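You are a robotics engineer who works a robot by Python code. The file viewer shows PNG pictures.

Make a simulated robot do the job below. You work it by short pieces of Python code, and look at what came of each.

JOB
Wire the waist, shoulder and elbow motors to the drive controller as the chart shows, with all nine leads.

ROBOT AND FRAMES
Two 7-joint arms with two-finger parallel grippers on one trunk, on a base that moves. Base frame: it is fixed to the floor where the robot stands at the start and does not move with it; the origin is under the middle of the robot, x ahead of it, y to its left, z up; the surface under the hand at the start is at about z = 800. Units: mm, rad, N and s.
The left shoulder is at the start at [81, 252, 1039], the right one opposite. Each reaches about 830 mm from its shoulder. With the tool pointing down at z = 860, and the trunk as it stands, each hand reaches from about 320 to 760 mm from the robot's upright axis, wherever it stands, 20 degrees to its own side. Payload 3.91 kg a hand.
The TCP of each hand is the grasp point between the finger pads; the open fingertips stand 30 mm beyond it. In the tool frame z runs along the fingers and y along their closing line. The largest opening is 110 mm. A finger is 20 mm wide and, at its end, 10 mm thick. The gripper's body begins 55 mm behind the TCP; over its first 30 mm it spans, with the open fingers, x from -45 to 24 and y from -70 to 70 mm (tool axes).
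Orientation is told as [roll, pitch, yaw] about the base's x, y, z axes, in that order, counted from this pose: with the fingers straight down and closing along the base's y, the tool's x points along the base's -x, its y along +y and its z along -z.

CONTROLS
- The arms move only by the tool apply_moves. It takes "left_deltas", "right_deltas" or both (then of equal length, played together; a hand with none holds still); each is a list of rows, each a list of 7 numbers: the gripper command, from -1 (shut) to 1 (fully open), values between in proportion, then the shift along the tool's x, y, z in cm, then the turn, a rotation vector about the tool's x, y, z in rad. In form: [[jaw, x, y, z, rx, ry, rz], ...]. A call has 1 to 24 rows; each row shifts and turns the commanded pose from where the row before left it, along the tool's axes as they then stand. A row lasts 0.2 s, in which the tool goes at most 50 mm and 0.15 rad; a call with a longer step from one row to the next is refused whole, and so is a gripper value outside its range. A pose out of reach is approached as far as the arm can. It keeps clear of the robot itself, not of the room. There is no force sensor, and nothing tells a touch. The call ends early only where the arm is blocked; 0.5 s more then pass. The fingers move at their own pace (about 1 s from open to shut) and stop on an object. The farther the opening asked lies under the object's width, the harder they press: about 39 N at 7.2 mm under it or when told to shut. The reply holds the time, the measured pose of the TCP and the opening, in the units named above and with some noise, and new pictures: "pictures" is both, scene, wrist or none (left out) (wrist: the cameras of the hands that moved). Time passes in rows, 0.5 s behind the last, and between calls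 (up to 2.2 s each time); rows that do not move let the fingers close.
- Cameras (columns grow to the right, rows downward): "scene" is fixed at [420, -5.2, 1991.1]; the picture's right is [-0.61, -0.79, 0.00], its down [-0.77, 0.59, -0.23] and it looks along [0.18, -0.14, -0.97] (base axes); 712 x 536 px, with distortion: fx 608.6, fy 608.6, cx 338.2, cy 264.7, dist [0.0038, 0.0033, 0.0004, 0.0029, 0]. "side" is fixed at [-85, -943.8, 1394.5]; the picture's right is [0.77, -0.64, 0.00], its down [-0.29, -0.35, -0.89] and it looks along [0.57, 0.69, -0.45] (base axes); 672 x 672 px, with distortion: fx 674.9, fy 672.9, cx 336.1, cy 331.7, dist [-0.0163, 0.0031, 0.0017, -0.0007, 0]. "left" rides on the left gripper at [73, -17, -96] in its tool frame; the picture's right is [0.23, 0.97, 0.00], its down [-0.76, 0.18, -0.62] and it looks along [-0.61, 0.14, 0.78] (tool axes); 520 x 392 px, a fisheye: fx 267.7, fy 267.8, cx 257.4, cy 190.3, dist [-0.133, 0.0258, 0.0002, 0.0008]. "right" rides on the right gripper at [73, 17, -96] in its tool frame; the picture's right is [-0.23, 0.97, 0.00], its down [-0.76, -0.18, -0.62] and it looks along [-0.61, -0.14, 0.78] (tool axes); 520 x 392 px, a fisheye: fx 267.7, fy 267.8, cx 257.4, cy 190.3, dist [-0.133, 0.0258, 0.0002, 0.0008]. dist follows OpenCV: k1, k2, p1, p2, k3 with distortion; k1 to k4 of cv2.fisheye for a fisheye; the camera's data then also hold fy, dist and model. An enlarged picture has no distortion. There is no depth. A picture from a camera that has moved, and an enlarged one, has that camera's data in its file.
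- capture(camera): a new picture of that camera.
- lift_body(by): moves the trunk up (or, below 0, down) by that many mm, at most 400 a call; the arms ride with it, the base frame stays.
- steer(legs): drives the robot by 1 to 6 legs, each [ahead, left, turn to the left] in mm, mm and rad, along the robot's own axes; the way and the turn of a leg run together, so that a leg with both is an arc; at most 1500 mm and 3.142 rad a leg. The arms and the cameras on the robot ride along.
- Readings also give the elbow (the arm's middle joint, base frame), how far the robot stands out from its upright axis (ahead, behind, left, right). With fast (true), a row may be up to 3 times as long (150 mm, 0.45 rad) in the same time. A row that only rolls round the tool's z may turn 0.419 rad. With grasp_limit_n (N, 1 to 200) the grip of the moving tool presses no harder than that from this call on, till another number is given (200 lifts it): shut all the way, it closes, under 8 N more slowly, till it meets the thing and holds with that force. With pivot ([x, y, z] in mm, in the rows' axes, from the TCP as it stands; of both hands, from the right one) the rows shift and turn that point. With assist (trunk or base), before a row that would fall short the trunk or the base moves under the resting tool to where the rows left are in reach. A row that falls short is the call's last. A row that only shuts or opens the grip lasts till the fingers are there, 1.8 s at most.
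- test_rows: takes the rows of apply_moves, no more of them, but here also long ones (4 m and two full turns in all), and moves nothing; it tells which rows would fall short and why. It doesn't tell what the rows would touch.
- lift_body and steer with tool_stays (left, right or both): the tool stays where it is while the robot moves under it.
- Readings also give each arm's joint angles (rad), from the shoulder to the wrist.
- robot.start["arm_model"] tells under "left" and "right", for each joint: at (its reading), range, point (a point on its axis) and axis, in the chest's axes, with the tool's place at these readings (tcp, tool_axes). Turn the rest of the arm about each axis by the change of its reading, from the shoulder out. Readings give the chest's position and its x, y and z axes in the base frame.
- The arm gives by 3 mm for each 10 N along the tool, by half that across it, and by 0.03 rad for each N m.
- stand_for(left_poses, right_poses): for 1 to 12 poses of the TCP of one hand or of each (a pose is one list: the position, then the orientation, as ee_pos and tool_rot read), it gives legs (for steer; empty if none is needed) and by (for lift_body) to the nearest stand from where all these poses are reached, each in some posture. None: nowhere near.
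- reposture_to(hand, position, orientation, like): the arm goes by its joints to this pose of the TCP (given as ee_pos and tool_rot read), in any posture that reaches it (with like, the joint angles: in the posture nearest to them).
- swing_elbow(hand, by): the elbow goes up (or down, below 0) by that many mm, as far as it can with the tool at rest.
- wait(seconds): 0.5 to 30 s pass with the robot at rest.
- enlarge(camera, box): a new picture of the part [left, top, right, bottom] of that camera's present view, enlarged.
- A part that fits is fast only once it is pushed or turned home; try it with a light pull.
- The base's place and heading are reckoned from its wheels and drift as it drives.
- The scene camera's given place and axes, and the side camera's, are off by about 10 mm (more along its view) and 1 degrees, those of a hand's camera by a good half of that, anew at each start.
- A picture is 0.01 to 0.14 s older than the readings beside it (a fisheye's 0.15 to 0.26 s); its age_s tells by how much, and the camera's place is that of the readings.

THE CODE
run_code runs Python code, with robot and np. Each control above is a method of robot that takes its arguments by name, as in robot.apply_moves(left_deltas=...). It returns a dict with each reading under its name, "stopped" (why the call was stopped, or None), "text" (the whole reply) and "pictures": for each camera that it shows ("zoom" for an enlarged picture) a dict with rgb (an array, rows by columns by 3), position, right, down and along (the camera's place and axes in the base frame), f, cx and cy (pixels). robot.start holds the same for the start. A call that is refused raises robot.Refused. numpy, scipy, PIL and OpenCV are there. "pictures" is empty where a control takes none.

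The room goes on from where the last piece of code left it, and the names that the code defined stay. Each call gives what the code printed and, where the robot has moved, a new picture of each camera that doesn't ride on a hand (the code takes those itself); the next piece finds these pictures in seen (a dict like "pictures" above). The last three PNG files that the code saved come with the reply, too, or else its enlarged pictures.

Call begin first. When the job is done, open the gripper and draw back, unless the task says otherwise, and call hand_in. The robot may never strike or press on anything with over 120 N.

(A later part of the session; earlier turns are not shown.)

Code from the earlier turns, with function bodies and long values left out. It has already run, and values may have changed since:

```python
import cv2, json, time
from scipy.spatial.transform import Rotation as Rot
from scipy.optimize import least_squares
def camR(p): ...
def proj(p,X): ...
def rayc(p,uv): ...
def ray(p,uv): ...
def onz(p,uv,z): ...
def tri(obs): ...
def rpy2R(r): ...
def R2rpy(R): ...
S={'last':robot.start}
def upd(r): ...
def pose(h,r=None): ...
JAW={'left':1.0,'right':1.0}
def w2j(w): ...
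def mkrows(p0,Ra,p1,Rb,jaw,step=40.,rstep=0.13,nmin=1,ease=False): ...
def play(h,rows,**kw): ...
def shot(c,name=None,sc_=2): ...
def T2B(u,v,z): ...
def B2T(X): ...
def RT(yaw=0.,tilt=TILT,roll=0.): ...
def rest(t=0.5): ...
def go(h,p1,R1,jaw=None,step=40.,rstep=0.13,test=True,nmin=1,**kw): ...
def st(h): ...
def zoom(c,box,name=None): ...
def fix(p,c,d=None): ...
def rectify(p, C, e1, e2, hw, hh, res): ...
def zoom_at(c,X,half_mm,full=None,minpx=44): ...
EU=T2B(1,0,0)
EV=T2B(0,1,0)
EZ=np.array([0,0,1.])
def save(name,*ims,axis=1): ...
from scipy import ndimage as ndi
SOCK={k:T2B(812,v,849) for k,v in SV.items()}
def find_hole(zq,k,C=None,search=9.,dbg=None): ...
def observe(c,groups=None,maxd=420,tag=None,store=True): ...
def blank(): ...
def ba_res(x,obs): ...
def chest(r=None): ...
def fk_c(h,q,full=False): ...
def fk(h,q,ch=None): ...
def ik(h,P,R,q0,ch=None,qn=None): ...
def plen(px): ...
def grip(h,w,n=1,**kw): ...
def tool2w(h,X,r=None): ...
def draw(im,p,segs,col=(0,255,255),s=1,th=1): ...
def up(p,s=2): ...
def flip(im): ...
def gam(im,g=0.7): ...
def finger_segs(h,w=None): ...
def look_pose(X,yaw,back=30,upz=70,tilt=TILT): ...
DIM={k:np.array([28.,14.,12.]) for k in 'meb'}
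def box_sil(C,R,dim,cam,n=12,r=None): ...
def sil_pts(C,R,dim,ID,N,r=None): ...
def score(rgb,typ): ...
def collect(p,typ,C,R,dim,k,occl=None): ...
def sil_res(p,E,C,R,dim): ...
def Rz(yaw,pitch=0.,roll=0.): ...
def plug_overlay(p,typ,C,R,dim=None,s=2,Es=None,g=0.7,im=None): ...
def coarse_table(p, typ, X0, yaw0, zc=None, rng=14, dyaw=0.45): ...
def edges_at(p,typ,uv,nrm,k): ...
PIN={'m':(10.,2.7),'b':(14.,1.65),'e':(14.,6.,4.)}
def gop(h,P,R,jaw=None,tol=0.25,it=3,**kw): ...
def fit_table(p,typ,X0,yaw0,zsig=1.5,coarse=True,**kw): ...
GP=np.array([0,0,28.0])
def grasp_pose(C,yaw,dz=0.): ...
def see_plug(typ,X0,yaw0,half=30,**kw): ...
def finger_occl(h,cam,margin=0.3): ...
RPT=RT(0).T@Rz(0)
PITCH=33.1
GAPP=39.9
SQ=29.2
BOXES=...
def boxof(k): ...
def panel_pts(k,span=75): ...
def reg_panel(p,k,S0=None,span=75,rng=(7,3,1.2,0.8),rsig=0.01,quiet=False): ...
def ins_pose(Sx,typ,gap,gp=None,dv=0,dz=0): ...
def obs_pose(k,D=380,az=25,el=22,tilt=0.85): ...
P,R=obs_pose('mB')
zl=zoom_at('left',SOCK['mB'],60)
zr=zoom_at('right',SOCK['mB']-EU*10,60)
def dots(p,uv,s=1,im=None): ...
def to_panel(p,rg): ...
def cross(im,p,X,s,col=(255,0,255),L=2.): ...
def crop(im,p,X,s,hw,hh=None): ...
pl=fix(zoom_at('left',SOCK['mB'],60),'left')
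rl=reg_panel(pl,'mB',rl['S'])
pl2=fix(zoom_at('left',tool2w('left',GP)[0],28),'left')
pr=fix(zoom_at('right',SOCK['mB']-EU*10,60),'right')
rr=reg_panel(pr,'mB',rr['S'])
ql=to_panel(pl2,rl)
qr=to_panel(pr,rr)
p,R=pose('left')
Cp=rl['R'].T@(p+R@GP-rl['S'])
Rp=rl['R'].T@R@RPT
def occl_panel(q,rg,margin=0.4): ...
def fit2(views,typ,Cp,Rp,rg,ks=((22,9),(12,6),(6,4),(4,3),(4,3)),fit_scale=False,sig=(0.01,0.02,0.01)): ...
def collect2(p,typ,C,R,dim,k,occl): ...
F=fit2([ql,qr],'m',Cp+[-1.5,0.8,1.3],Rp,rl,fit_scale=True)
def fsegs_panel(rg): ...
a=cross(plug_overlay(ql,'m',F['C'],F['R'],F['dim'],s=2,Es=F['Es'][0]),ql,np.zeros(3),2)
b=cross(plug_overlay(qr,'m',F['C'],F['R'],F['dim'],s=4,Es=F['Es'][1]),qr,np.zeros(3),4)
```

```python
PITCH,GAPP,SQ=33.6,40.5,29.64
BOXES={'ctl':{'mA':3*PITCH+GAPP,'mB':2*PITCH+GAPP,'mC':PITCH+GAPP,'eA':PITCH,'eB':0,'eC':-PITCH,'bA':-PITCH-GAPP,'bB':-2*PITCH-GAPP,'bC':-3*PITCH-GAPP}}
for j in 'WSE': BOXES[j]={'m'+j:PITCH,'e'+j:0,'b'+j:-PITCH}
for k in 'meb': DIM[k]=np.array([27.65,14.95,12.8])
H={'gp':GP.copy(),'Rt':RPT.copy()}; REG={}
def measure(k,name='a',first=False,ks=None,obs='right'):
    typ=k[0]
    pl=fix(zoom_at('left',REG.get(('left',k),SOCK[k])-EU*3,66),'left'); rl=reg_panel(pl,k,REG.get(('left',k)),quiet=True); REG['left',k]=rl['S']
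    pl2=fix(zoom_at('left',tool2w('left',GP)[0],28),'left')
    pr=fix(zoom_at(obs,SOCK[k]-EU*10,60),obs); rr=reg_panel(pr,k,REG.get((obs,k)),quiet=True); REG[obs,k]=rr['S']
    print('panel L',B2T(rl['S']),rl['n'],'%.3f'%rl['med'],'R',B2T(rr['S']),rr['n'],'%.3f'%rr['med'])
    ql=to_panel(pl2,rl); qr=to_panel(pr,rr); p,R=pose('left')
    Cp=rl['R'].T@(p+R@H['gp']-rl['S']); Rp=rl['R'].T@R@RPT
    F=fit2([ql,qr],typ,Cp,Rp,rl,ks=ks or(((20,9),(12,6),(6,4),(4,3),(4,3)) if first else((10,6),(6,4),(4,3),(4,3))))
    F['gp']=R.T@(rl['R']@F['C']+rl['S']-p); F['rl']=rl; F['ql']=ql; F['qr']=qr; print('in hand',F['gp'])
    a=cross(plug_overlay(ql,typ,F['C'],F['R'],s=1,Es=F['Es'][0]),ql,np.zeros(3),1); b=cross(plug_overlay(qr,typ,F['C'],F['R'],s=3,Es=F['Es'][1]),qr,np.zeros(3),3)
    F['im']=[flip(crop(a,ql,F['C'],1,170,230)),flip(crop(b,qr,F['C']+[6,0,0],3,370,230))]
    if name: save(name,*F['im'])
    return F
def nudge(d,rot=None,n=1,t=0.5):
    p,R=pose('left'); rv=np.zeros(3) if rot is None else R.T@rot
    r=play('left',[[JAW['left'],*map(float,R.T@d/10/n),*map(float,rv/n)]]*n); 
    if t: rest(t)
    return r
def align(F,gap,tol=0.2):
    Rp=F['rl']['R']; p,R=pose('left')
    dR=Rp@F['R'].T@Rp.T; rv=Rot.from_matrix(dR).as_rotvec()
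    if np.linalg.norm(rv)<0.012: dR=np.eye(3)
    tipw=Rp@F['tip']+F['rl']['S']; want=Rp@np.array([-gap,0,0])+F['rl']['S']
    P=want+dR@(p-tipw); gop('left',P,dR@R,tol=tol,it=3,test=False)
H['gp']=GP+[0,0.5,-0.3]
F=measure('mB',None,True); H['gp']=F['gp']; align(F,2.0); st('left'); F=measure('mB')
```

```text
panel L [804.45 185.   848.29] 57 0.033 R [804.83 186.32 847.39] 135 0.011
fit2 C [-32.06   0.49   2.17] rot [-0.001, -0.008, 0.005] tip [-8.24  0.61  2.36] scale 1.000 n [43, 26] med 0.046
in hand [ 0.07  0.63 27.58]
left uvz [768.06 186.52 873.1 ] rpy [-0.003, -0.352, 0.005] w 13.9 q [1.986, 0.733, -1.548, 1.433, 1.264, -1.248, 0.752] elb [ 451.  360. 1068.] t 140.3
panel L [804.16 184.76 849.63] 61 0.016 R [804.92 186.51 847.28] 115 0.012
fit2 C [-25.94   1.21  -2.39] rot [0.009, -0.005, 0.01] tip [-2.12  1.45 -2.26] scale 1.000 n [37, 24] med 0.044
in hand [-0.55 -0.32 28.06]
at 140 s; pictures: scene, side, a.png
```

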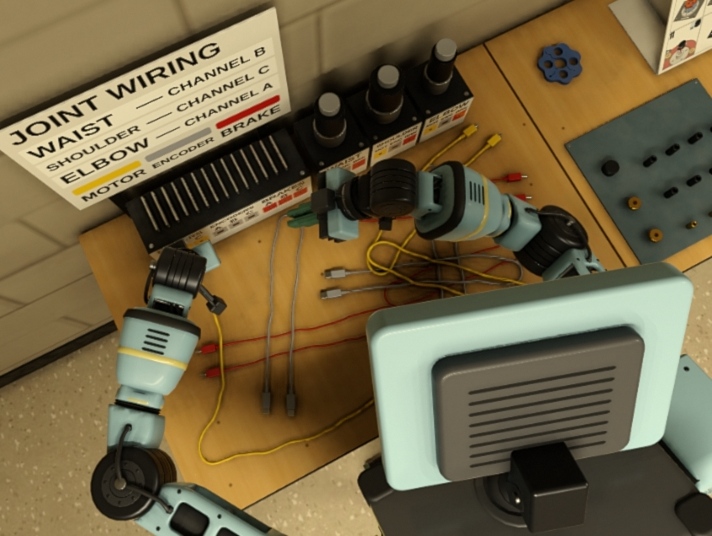

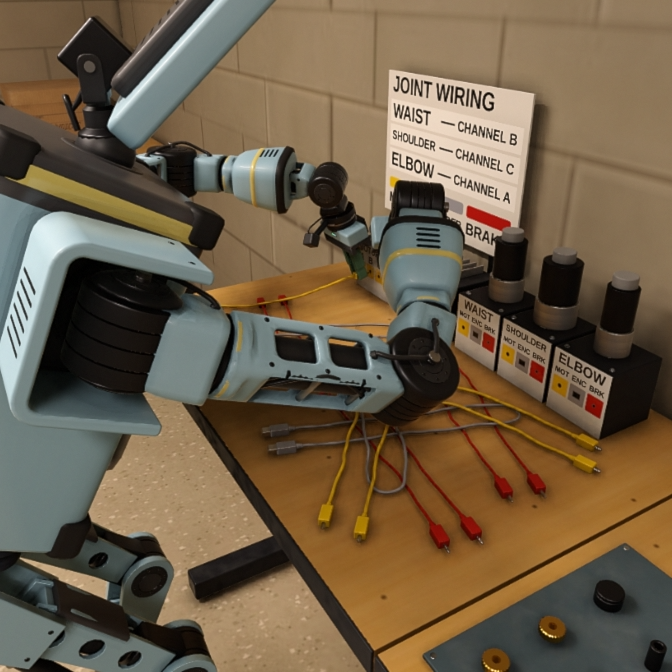

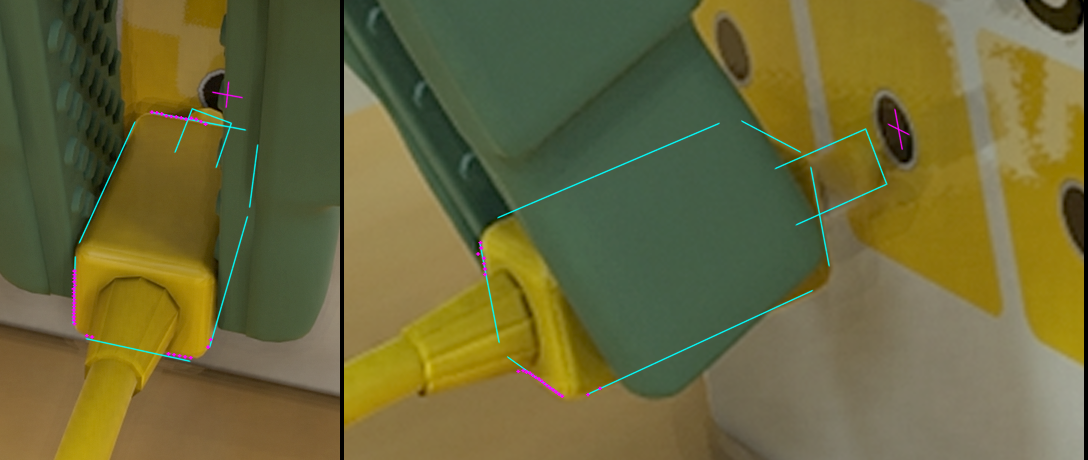

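```python
def camtrue(k):
    pl=fix(zoom_at('left',REG['left',k]-EU*3,66),'left'); rl=reg_panel(pl,k,REG['left',k],quiet=True); p,R=pose('left')
    return rl['R'].T@(p+R@H['gp']-rl['S'])
def rd(): p,R=pose('left'); return B2T(p+R@H['gp'])
a0=rd(); c0=camtrue('mB'); cmd=np.zeros(3)
for i in range(3): rest(0.5); print('idle',rd()-a0)
for d in [(-8,0,0),(0,0,1),(0,0,1),(0,0,1),(0,0,-1),(0,0,-1),(0,-1,0),(0,-1,0),(0,1,0),(0,1,0),(1,0,0),(1,0,0),(1,0,0),(-1,0,0),(-1,0,0)]:
    cmd+=d; nudge(T2B(*d),t=0); r1=rd()-a0-cmd; rest(0.5); r2=rd()-a0-cmd; rest(0.5); r3=rd()-a0-cmd
    print(d,'err read',r1,r2,r3,'err cam',camtrue('mB')-c0-cmd,S['last']['left_tool_rot'],S['last']['chest position'])
```

```text
idle [-0.02  0.1   0.  ]
idle [0.  0.  0.1]
idle [0. 0. 0.]
(-8, 0, 0) err read [0.78 0.68 1.4 ] [0.85 0.29 1.3 ] [0.86 0.19 1.3 ] err cam [-1.41 -0.65  2.26] [-0.003, -0.352, -0.166] [147.8, -116.8, 1107.1]
(0, 0, 1) err read [0.86 0.19 0.3 ] [0.86 0.19 0.3 ] [0.86 0.19 0.3 ] err cam [-1.46 -0.64  1.2 ] [-0.003, -0.352, -0.166] [147.7, -116.8, 1107.1]
(0, 0, 1) err read [ 1.02 -1.31 -1.1 ] [ 1.1  -1.19 -1.1 ] [ 1.   -1.21 -1.1 ] err cam [ 0.04 -1.8   0.97] [-0.003, -0.352, -0.166] [147.7, -116.8, 1107.1]
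(0, 0, 1) err read [ 0.54 -1.49 -2.3 ] [ 0.46 -1.61 -2.4 ] [ 0.48 -1.7  -2.4 ] err cam [-0.94 -1.43 -0.32] [-0.003, -0.352, -0.166] [147.7, -116.8, 1107.1]
(0, 0, -1) err read [ 0.46 -1.61 -1.4 ] [ 0.56 -1.59 -1.3 ] [ 0.56 -1.59 -1.3 ] err cam [-0.85 -1.26  0.81] [-0.003, -0.352, -0.166] [147.7, -116.8, 1107.1]
(0, 0, -1) err read [ 0.51 -0.69 -0.6 ] [ 0.52 -0.78 -0.6 ] [ 0.52 -0.78 -0.6 ] err cam [-0.83 -1.7  -0.71] [-0.003, -0.352, -0.166] [147.8, -116.8, 1107.1]
(0, -1, 0) err read [ 0.09 -0.77  0.1 ] [ 0.09 -0.77  0.1 ] [ 0.05 -0.58  0.1 ] err cam [-1.25 -0.88  1.32] [-0.003, -0.352, -0.166] [147.7, -116.8, 1107.1]
(0, -1, 0) err read [-0.34 -0.25  0.1 ] [ 1.34 -0.57 -0.3 ] [ 1.36 -0.67 -0.3 ] err cam [ 1.17 -1.   -1.03] [-0.003, -0.352, -0.166] [147.7, -116.8, 1107.1]
(0, 1, 0) err read [ 1.36 -1.67 -0.3 ] [ 1.34 -1.57 -0.3 ] [ 1.34 -1.57 -0.3 ] err cam [ 1.17 -1.86 -1.02] [-0.003, -0.352, -0.166] [147.7, -116.8, 1107.1]
(0, 1, 0) err read [ 0.18 -0.54 -0.1 ] [ 0.16 -0.44 -0.2 ] [ 0.16 -0.44 -0.2 ] err cam [-1.39 -0.32  0.25] [-0.003, -0.352, -0.166] [147.7, -116.8, 1107.1]
(1, 0, 0) err read [ 1.27 -1.5  -1.5 ] [ 1.27 -1.5  -1.5 ] [ 1.25 -1.4  -1.5 ] err cam [-0.75 -1.71 -0.9 ] [-0.003, -0.352, -0.166] [147.7, -116.8, 1107.1]
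(1, 0, 0) err read [ 1.12 -0.54 -0.4 ] [ 0.97 -0.87 -0.5 ] [ 0.96 -0.77 -0.5 ] err cam [-0.83 -1.05  0.03] [-0.003, -0.352, -0.166] [147.7, -116.8, 1107.1]
(1, 0, 0) err read [ 1.6  -0.89  0.9 ] [ 1.55 -1.2   0.9 ] [ 1.44 -1.12  0.9 ] err cam [-0.12 -1.95  1.86] [-0.003, -0.352, -0.166] [147.7, -116.8, 1107.1]
(-1, 0, 0) err read [ 2.21 -0.96  0.  ] [ 2.27 -0.75 -0.2 ] [ 2.29 -0.84 -0.2 ] err cam [ 0.79 -0.68  0.77] [-0.003, -0.352, -0.166] [147.7, -116.8, 1107.1]
(-1, 0, 0) err read [ 1.17 -1.51 -1.2 ] [ 1.16 -1.42 -1.4 ] [ 1.27 -1.5  -1.4 ] err cam [-0.69 -1.33 -1.37] [-0.003, -0.352, -0.166] [147.7, -116.8, 1107.1]
at 163 s; pictures: scene, side, 414_zoom.png, 419_zoom.png, 424_zoom.png
```

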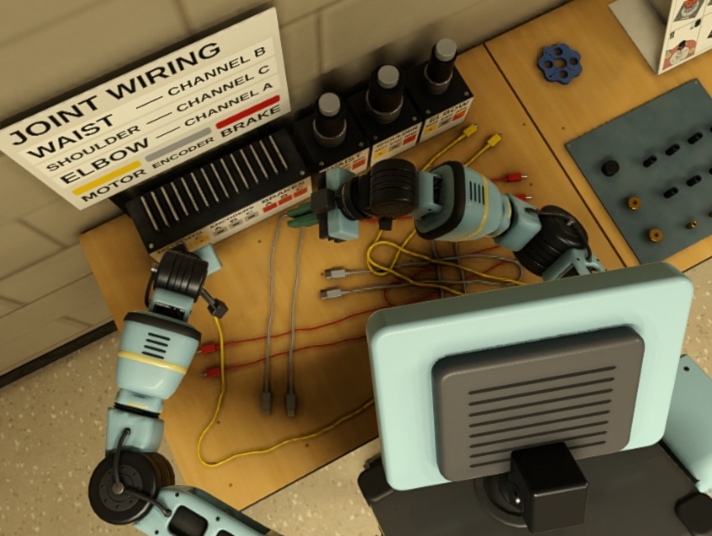

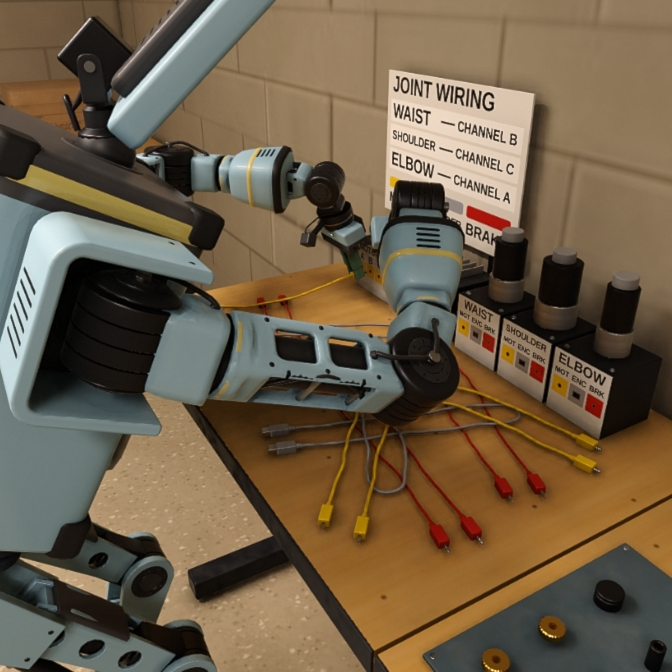

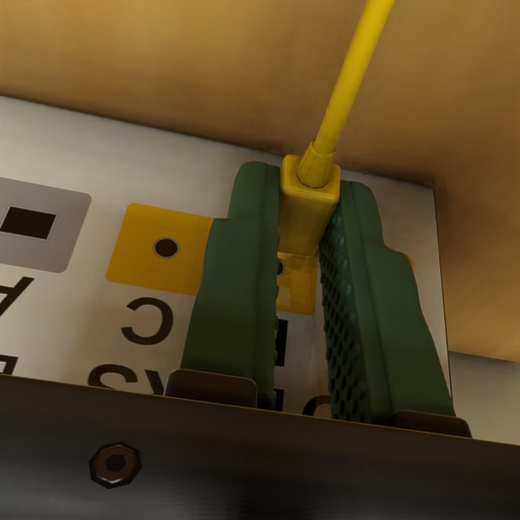

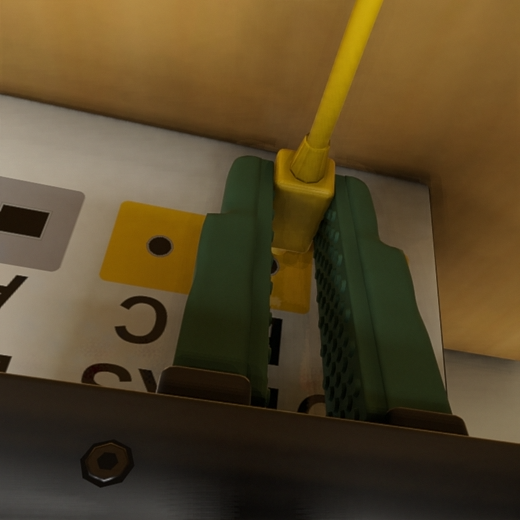

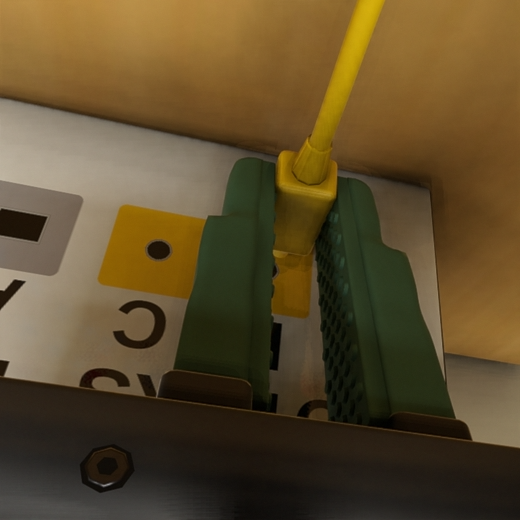

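```python
CAMT={'left':np.array([73,-17,-96.]),'right':np.array([73,17,-96.])}
fullL=shot('left'); fullR=shot('right'); p,R=pose('left'); print('cam in tool',R.T@(fullL['position']-p))
def boxat(q,X,hp): u=proj(q,X)[0]; return [u[0]-hp,u[1]-hp,u[0]+hp,u[1]+hp]
bL=boxat(fix(fullL,'left'),SOCK['mC'],50); bR=boxat(fix(fullR,'right'),tool2w('left',[0,-17,20])[0],44)
zL0=zoom('left',bL); zR0=zoom('right',bR)
XL=REG['left','mB']-EV*PITCH; XR=tool2w('left',[0,-17,22])[0]
uL0=proj(fix(zL0,'left'),XL)[0]; uR0=proj(fix(zR0,'right'),XR)[0]
def track(z0,z1,u,h):
    x,y=np.round(u).astype(int); a=z0['rgb'].astype(np.float32); b=z1['rgb'].astype(np.float32); T=a[y-h:y+h+1,x-h:x+h+1]
    c=cv2.matchTemplate(b,T,cv2.TM_CCOEFF_NORMED); _,mx,_,(i,j)=cv2.minMaxLoc(c)
    dx=0.5*(c[j,i-1]-c[j,i+1])/(c[j,i-1]-2*c[j,i]+c[j,i+1]); dy=0.5*(c[j-1,i]-c[j+1,i])/(c[j-1,i]-2*c[j,i]+c[j+1,i])
    return np.array([i+dx+h-x,j+dy+h-y])
uR0=proj(fix(zR0,'right'),tool2w('left',[16,0,22])[0])[0]
Bm=np.stack([EU,EV,EZ],1); qL=fix(zL0,'left'); qR=fix(zR0,'right')
J=np.concatenate([-(proj(qL,XL+Bm.T*0.1)-proj(qL,XL)).T/0.1,(proj(qR,XR+Bm.T*0.1)-proj(qR,XR)).T/0.1]); wt=np.array([.4,.4,1,1])
def true_d():
    d=np.r_[track(zL0,zoom('left',bL),uL0,45),track(zR0,zoom('right',bR),uR0,22)]
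    x,res,_,_=np.linalg.lstsq(J*wt[:,None],d*wt,rcond=None); return x,float(np.sqrt(res[0]))
a0=rd(); cmd=np.zeros(3)
for d in [(2,0,0),(2,0,0),(-2,0,0),(-2,0,0),(0,0,2),(0,0,-2),(0,2,0),(0,-2,0),(0,0,.5),(0,0,.5),(0,0,.5),(0,0,.5),(0,0,-2),(5,0,0),(-5,0,0),(5,0,0),(-5,0,0)]:
    cmd+=d; nudge(T2B(*d),t=0.6); x,res=true_d()
    print(d,'err read',rd()-a0-cmd,'err true',x-cmd,round(res,1),S['last']['left_joint angles'])
save('a',np.zeros((8,8,3),np.uint8))
```

```text
cam in tool [ 71.8  -15.65 -98.45]
(2, 0, 0) err read [-0.02  0.85  1.5 ] err true [-0.12 -0.28 -0.6 ] 0.0 [1.983, 0.745, -1.539, 1.457, 1.257, -1.255, 0.763]
(2, 0, 0) err read [0.04 1.31 0.5 ] err true [ 0.17 -0.33 -0.64] 0.1 [1.983, 0.74, -1.538, 1.447, 1.258, -1.255, 0.757]
(-2, 0, 0) err read [ 1.35 -0.03  0.9 ] err true [ 0.34 -0.39 -0.71] 0.0 [1.983, 0.744, -1.538, 1.456, 1.257, -1.257, 0.763]
(-2, 0, 0) err read [0.53 1.61 1.5 ] err true [ 0.08 -0.34 -0.75] 0.1 [2.002, 0.75, -1.567, 1.468, 1.269, -1.244, 0.773]
(0, 0, 2) err read [-0.91  1.16  1.9 ] err true [-0.75  0.1  -0.28] 0.1 [2.005, 0.754, -1.566, 1.473, 1.271, -1.248, 0.773]
(0, 0, -2) err read [0.03 0.41 0.3 ] err true [-0.21 -0.43 -1.05] 0.1 [2.0, 0.75, -1.566, 1.47, 1.267, -1.244, 0.773]
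(0, 2, 0) err read [-1.31 -0.91 -0.5 ] err true [-0.59 -0.89 -1.1 ] 0.1 [2.0, 0.754, -1.566, 1.471, 1.267, -1.244, 0.771]
(0, -2, 0) err read [-0.56  0.92  0.7 ] err true [-0.26 -0.6  -0.22] 0.1 [2.0, 0.75, -1.566, 1.47, 1.267, -1.246, 0.773]
(0, 0, 0.5) err read [-0.56  0.92  0.2 ] err true [-0.28 -0.54 -0.75] 0.0 [2.0, 0.75, -1.566, 1.47, 1.267, -1.246, 0.773]
(0, 0, 0.5) err read [-0.59  0.51  0.8 ] err true [-0.29 -0.51 -0.26] 0.1 [2.002, 0.75, -1.564, 1.47, 1.269, -1.248, 0.773]
(0, 0, 0.5) err read [-0.59  0.51  0.2 ] err true [-0.27 -0.5  -0.84] 0.1 [2.002, 0.75, -1.564, 1.47, 1.269, -1.248, 0.773]
(0, 0, 0.5) err read [-0.58  0.41 -0.2 ] err true [-0.28 -0.53 -1.31] 0.0 [2.002, 0.75, -1.564, 1.47, 1.269, -1.248, 0.773]
(0, 0, -2) err read [ 0.28  0.76 -0.6 ] err true [-0.27 -0.6  -1.39] 0.0 [1.998, 0.75, -1.564, 1.47, 1.265, -1.244, 0.773]
(5, 0, 0) err read [1.35 1.4  0.7 ] err true [ 0.67 -0.64 -1.46] 0.1 [1.997, 0.735, -1.56, 1.438, 1.271, -1.243, 0.757]
(-5, 0, 0) err read [-1.44 -0.45  0.1 ] err true [-0.56 -0.75 -1.29] 0.1 [1.995, 0.75, -1.56, 1.471, 1.264, -1.248, 0.775]
(5, 0, 0) err read [0.64 0.26 0.4 ] err true [ 0.26 -0.46 -1.43] 0.0 [1.993, 0.737, -1.557, 1.44, 1.267, -1.244, 0.757]
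(-5, 0, 0) err read [ 0.41 -0.03  1.5 ] err true [ 0.9  -0.41 -0.3 ] 0.0 [1.995, 0.747, -1.555, 1.464, 1.264, -1.25, 0.77]
at 182 s; pictures: scene, side, a.png
```

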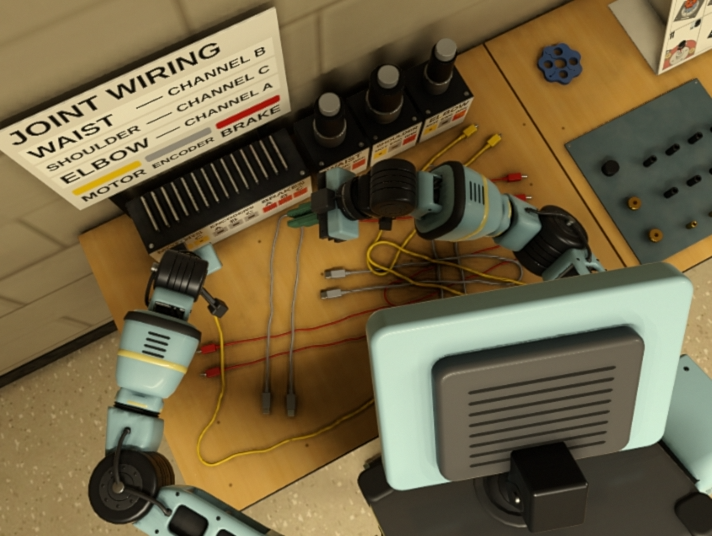

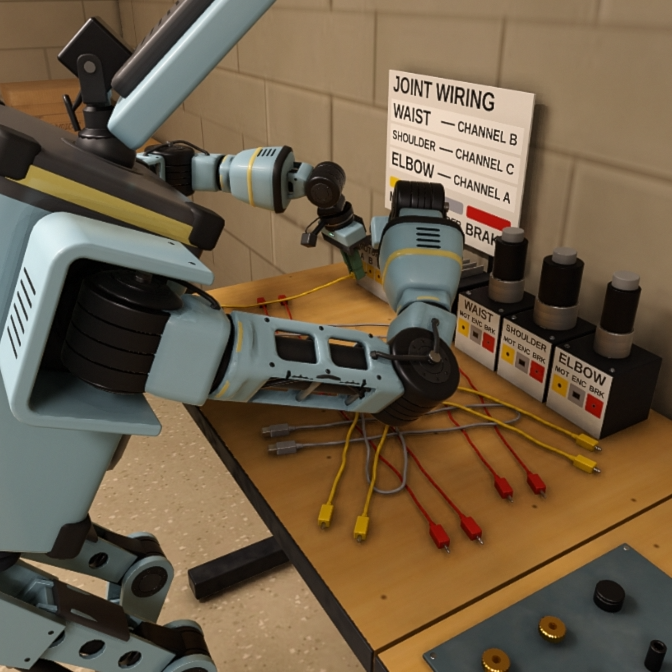

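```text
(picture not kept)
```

```python
sam=[]
for i in range(14):
    nudge(T2B(-3 if i%2==0 else 3,0,0),t=0.5); q=shot('left'); p,R=pose('left')
    sam.append(np.r_[R.T@(q['position']-p),Rot.from_matrix(R.T@camR(q).T).as_rotvec()])
sam=np.array(sam); print(np.round(sam.mean(0),4).tolist(),np.round(sam.std(0),4).tolist())
Rm=Rot.from_rotvec(sam[:,3:].mean(0)).as_matrix(); print(np.round(Rm.T,3).tolist())
MOUNT={'position':np.array([73,-17,-96.])*0.5+0.5*sam[:,:3].mean(0),'right':Rm[:,0],'down':Rm[:,1],'along':Rm[:,2]}
def rel(z):
    p,R=pose('left'); q=dict(z); q['position']=p+R@MOUNT['position']
    for a in('right','down','along'): q[a]=R@MOUNT[a]
    return fix(q,'left')
def fixed_box(X,hp):
    q=rel(fullL); u=proj(q,X)[0]; return [u[0]-hp,u[1]-hp,u[0]+hp,u[1]+hp]
BOX_PLUG=fixed_box(tool2w('left',GP)[0],52); print(BOX_PLUG)
k='mB'
pl=rel(zoom_at('left',REG['left',k]-EU*3,66)); rl=reg_panel(pl,k,REG['left',k]); pl2=rel(zoom('left',BOX_PLUG))
pr=fix(zoom_at('right',SOCK[k]-EU*14,60),'right'); rr=reg_panel(pr,k,REG['right',k])
ql=to_panel(pl2,rl); qr=to_panel(pr,rr); p,R=pose('left')
Cp=rl['R'].T@(p+R@GP-rl['S']); Rp=rl['R'].T@R@RPT
F=fit2([ql,qr],'m',Cp,Rp,rl,fit_scale=True); print('in hand',R.T@(rl['R']@F['C']+rl['S']-p))
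a=cross(plug_overlay(ql,'m',F['C'],F['R'],F['dim'],s=2,Es=F['Es'][0]),ql,np.zeros(3),2); b=cross(plug_overlay(qr,'m',F['C'],F['R'],F['dim'],s=4,Es=F['Es'][1]),qr,np.zeros(3),4)
draw(b,qr,fsegs_panel(rl),(255,128,0),4); draw(a,ql,fsegs_panel(rl),(255,128,0),2)
save('a',flip(crop(a,ql,Cp,2,300,350)),flip(crop(b,qr,Cp+[5,0,0],4,500,350)))
```

```text
[72.8045, -16.3703, -96.3032, -0.5674, -0.4508, 1.2873] [0.6439, 0.7519, 0.7551, 0.0007, 0.0011, 0.0008]
[[0.227, 0.974, 0.0], [-0.761, 0.178, -0.623], [-0.607, 0.141, 0.782]]
[np.float64(206.6056544581706), np.float64(106.13638319946963), np.float64(310.6056544581706), np.float64(210.13638319946963)]
panel mB [805.13 184.66 849.31] rot [-0.012, -0.001, -0.004] n 60 med 0.028
panel mB [804.98 186.37 847.3 ] rot [-0.006, 0.001, 0.004] n 136 med 0.016
fit2 C [-32.21   1.29  -2.2 ] rot [0.008, -0.005, 0.009] tip [-8.4   1.5  -2.07] scale 0.999 n [35, 24] med 0.036
in hand [-1.23  0.94 28.92]
at 197 s; pictures: scene, side, a.png
```

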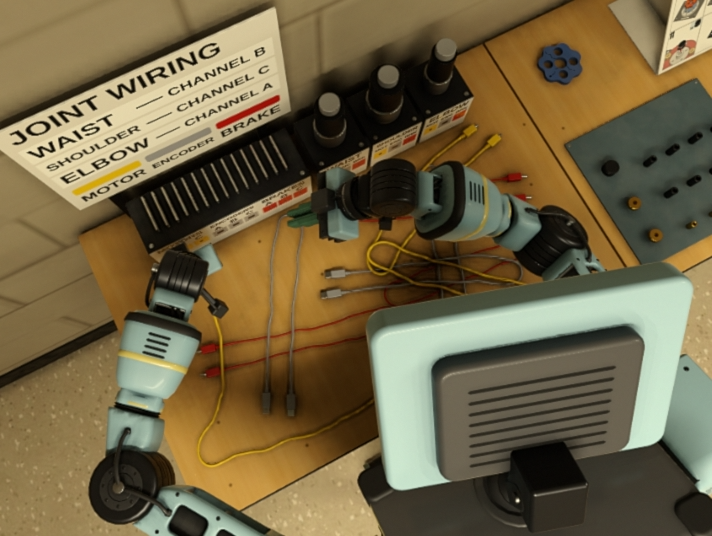

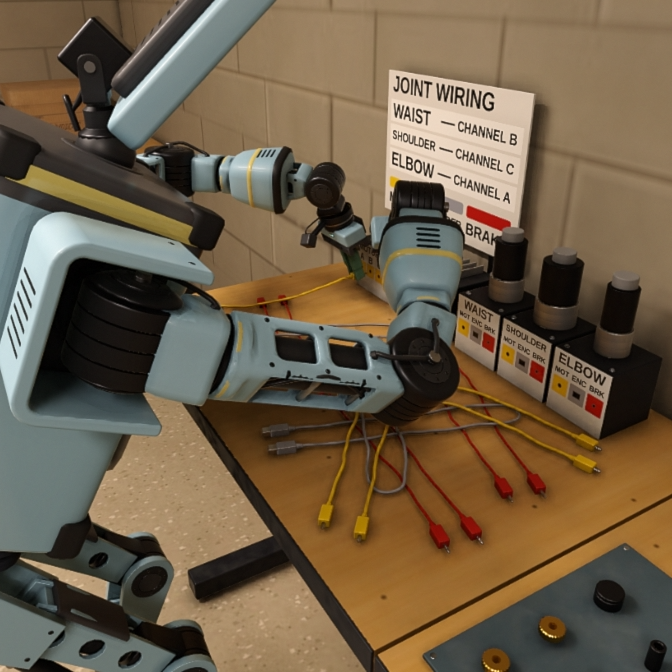

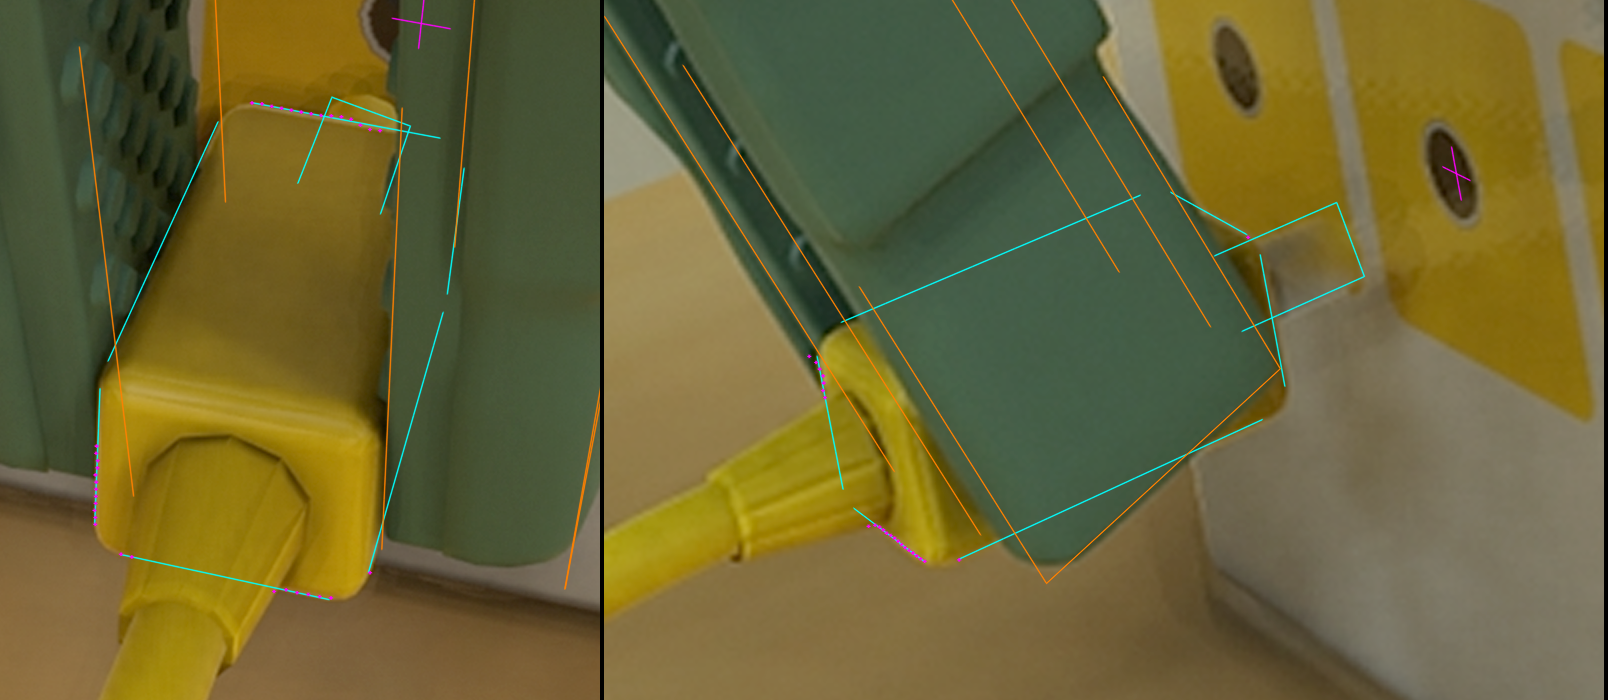

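```python
GP=np.array([0,0.7,28.0]); H={'gp':np.array([-1.23,0.94,28.92])}
def measure(k,name=None,first=False,obs='right'):
    typ=k[0]
    pl=rel(zoom_at('left',REG.get(('left',k),SOCK[k])-EU*3,66,fullL_now())); rl=reg_panel(pl,k,REG.get(('left',k)),quiet=True); REG['left',k]=rl['S']
    pl2=rel(zoom('left',BOX_PLUG))
    pr=fix(zoom_at(obs,REG.get((obs,k),SOCK[k])-EU*14,60),obs); rr=reg_panel(pr,k,REG.get((obs,k)),quiet=True); REG[obs,k]=rr['S']
    ql=to_panel(pl2,rl); qr=to_panel(pr,rr); p,R=pose('left')
    Cp=rl['R'].T@(p+R@H['gp']-rl['S']); Rp=rl['R'].T@R@RPT
    F=fit2([ql,qr],typ,Cp,Rp,rl,ks=((18,8),(12,6),(6,4),(4,3),(4,3)) if first else((8,5),(6,4),(4,3),(4,3)))
    F['gp']=R.T@(rl['R']@F['C']+rl['S']-p); F['rl']=rl; F['ql']=ql; F['qr']=qr; F['pl']=pl; F['pr']=pr; F['rr']=rr
    print('   in hand',F['gp'],'| panel L',B2T(rl['S']).round(1),rl['n'],'%.2f'%rl['med'],'R',rr['n'],'%.2f'%rr['med'])
    a=cross(plug_overlay(ql,typ,F['C'],F['R'],s=1,Es=F['Es'][0]),ql,np.zeros(3),1); b=cross(plug_overlay(qr,typ,F['C'],F['R'],s=3,Es=F['Es'][1]),qr,np.zeros(3),3)
    F['im']=[flip(crop(a,ql,F['C'],1,170,200)),flip(crop(b,qr,F['C']+[6,0,0],3,340,200))]
    if name: save(name,*F['im'])
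    return F
def fullL_now():
    p,R=pose('left'); q=dict(fullL); q['position']=p+R@MOUNT['position']
    for a in('right','down','along'): q[a]=R@MOUNT[a]
    return q
def align(F,gap,rot=False):
    Rp=F['rl']['R']; p,R=pose('left'); d=Rp@(np.array([-gap,0,0])-F['tip']); rv=None
    if rot:
        rv=Rot.from_matrix(Rp@F['R'].T@Rp.T).as_rotvec(); tipw=Rp@F['tip']+F['rl']['S']; d=d-np.cross(rv,tipw-p)
    nudge(d,rv,n=max(1,int(np.ceil(np.linalg.norm(d)/8))),t=0.6)
F=measure('mB'); align(F,5.0); F=measure('mB'); align(F,2.0); F=measure('mB','a')
```

```text
fit2 C [-32.22   1.31  -2.16] rot [0.005, -0.004, 0.012] tip [-8.39  1.58 -2.05] scale 1.000 n [35, 23] med 0.036
   in hand [-1.23  0.96 28.91] | panel L [805.1 184.7 849.3] 59 0.03 R 137 0.02
fit2 C [-28.64  -0.45   0.34] rot [0.007, -0.007, 0.013] tip [-4.82 -0.15  0.5 ] scale 1.000 n [35, 24] med 0.045
   in hand [-0.88  0.85 28.46] | panel L [806.8 185.9 848.9] 64 0.02 R 116 0.01
fit2 C [-25.79   0.16   0.  ] rot [0.006, -0.003, 0.016] tip [-1.97  0.54  0.08] scale 1.000 n [36, 24] med 0.054
   in hand [-1.02  0.95 28.65] | panel L [805.1 184.3 848.2] 62 0.03 R 114 0.01
at 199 s; pictures: scene, side, a.png
```

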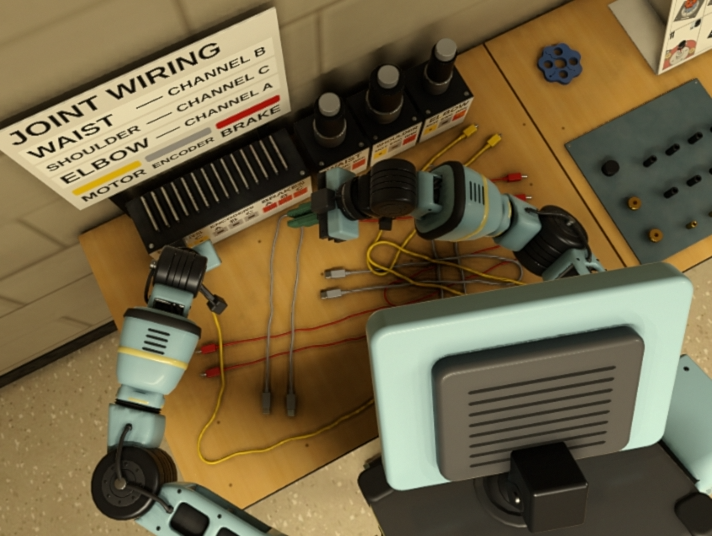

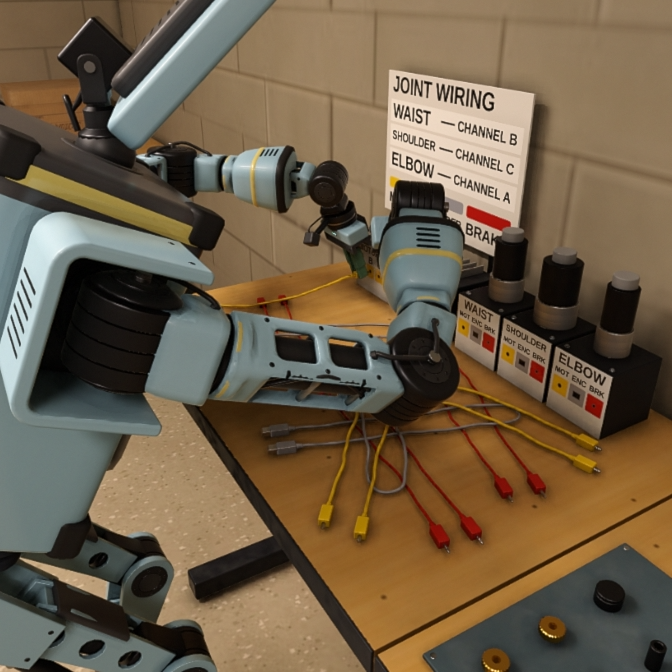

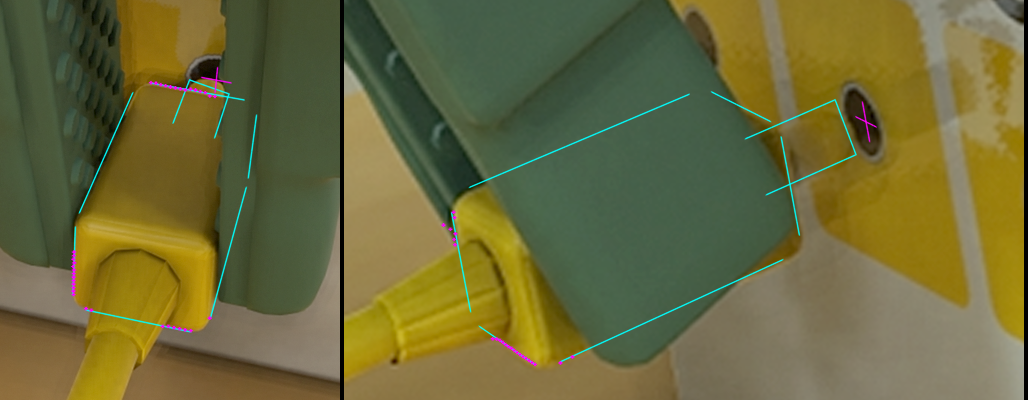

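```python
x0=F['tip'][0]; Rp0=F['rl']['R']; cmd=0
for d,lat in((5,(-0.4,0)),(4,(0,0)),(3,(0,0))):
    nudge(Rp0@np.array([d,*lat]),n=2,t=0.6); cmd+=d; F=measure('mB','a'); lag=x0+cmd-F['tip'][0]; print('cmd tip',round(x0+cmd,2),'lag',round(lag,2))
    if lag>2: break
```

```text
fit2 C [-22.42   0.07   0.51] rot [0.011, 0.004, 0.016] tip [1.4  0.45 0.41] scale 1.000 n [32, 25] med 0.067
   in hand [-1.02  0.93 28.69] | panel L [805.8 185.3 848.7] 68 0.03 R 100 0.01
cmd tip 3.03 lag 1.63
fit2 C [-20.15   0.4    0.77] rot [0.002, -0.01, 0.069] tip [3.62 2.06 1.  ] scale 1.000 n [36, 24] med 0.056
   in hand [-0.82  1.45 28.43] | panel L [806.  184.4 848.7] 67 0.04 R 90 0.02
cmd tip 7.03 lag 3.41
at 202 s; pictures: scene, side, a.png
```

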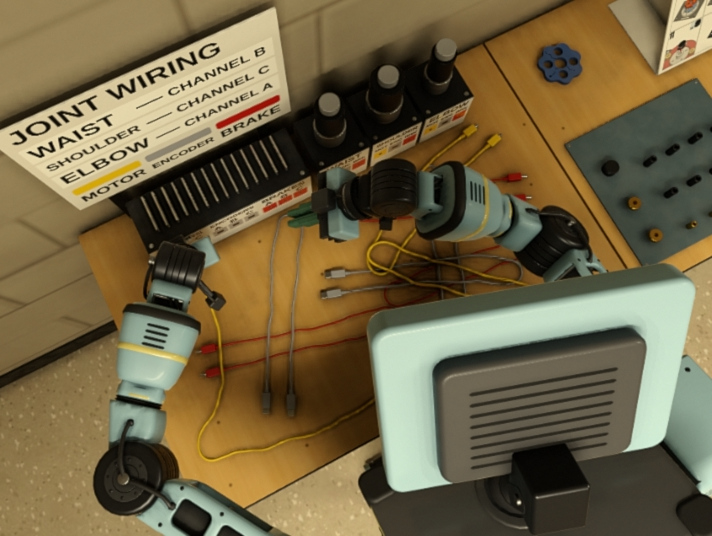

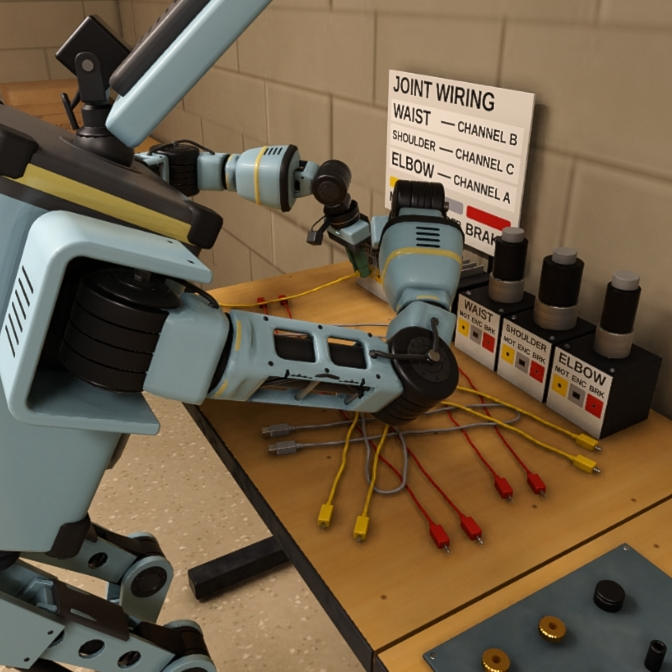

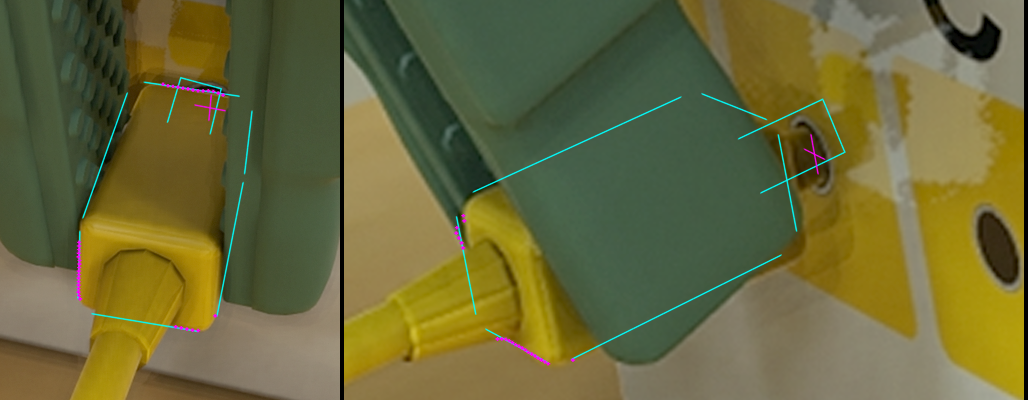

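```python
st('left'); print(S['last']['chest position'])
fit2.__defaults__=(((22,9),(12,6),(6,4),(4,3),(4,3)),False,(0.003,0.02,0.003))
F=measure('mB'); print(Rot.from_matrix(Rz(0).T@F['rl']['R']).as_rotvec()*1000, B2T(F['rr']['S']))
z=zoom_at('right',REG['right','mB']-EU*8,20)
save('a',flip(gam(up(z,2))[200:840]),*F['im'][:1])
```

```text
left uvz [775.49 183.44 875.9 ] rpy [-0.002, -0.346, 0.007] w 13.9 q [1.997, 0.707, -1.557, 1.389, 1.281, -1.248, 0.735] elb [ 458.  355. 1072.] t 202.0
[147.6, -117.6, 1109.6]
fit2 C [-20.56  -0.33   1.22] rot [-0.021, 0.011, 0.01] tip [ 3.26 -0.1   0.95] scale 1.000 n [37, 23] med 0.041
   in hand [-0.6   0.73 27.86] | panel L [806.1 184.5 848.7] 68 0.04 R 90 0.02
[-12.87  -1.91  -2.24] [804.64 186.28 847.93]
at 202 s; pictures: a.png
```

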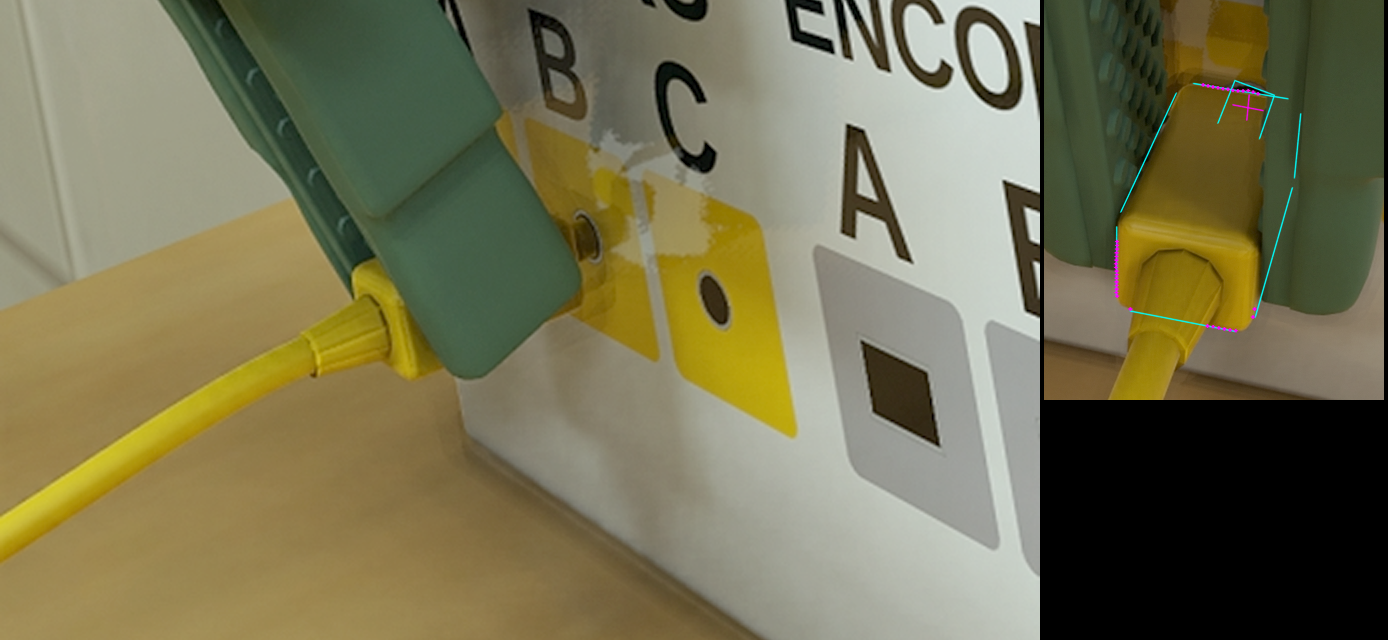

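```python
def tool_in_panel(k):
    pl=rel(zoom_at('left',REG['left',k]-EU*3,66,fullL_now())); rl=reg_panel(pl,k,REG['left',k],quiet=True); REG['left',k]=rl['S']; p,R=pose('left')
    return rl['R'].T@(p+R@H['gp']-rl['S']),rl
H['gp']=np.array([-1.02,0.9,28.65])
for d in(3,3,2):
    nudge(Rp0@np.array([d,0,0]),n=2,t=0.6); cmd+=d; C,rl=tool_in_panel('mB'); tip=C[0]+DIM['m'][0]/2+10; lag=x0+cmd-tip
    print('cmd tip',round(x0+cmd,2),'C',C,'tip',round(tip,2),'lag',round(lag,2),S['last']['left_tool_rot'],S['last']['chest position'])
    if lag>5.5: break
z=zoom_at('right',REG['right','mB']-EU*8,20)
save('a',flip(gam(up(z,2))[200:840]),flip(gam(zoom('left',BOX_PLUG)['rgb'])))
```

```text
cmd tip 10.03 C [-19.04  -0.01   0.67] tip 4.79 lag 5.25 [-0.002, -0.343, -0.166] [147.3, -117.7, 1109.6]
cmd tip 13.03 C [-15.12  -0.06   0.68] tip 8.71 lag 4.33 [-0.002, -0.342, -0.166] [147.7, -117.7, 1109.5]
cmd tip 15.03 C [-14.57  -0.01   0.72] tip 9.26 lag 5.77 [-0.001, -0.339, -0.165] [147.0, -117.3, 1110.1]
at 206 s; pictures: scene, side, a.png
```

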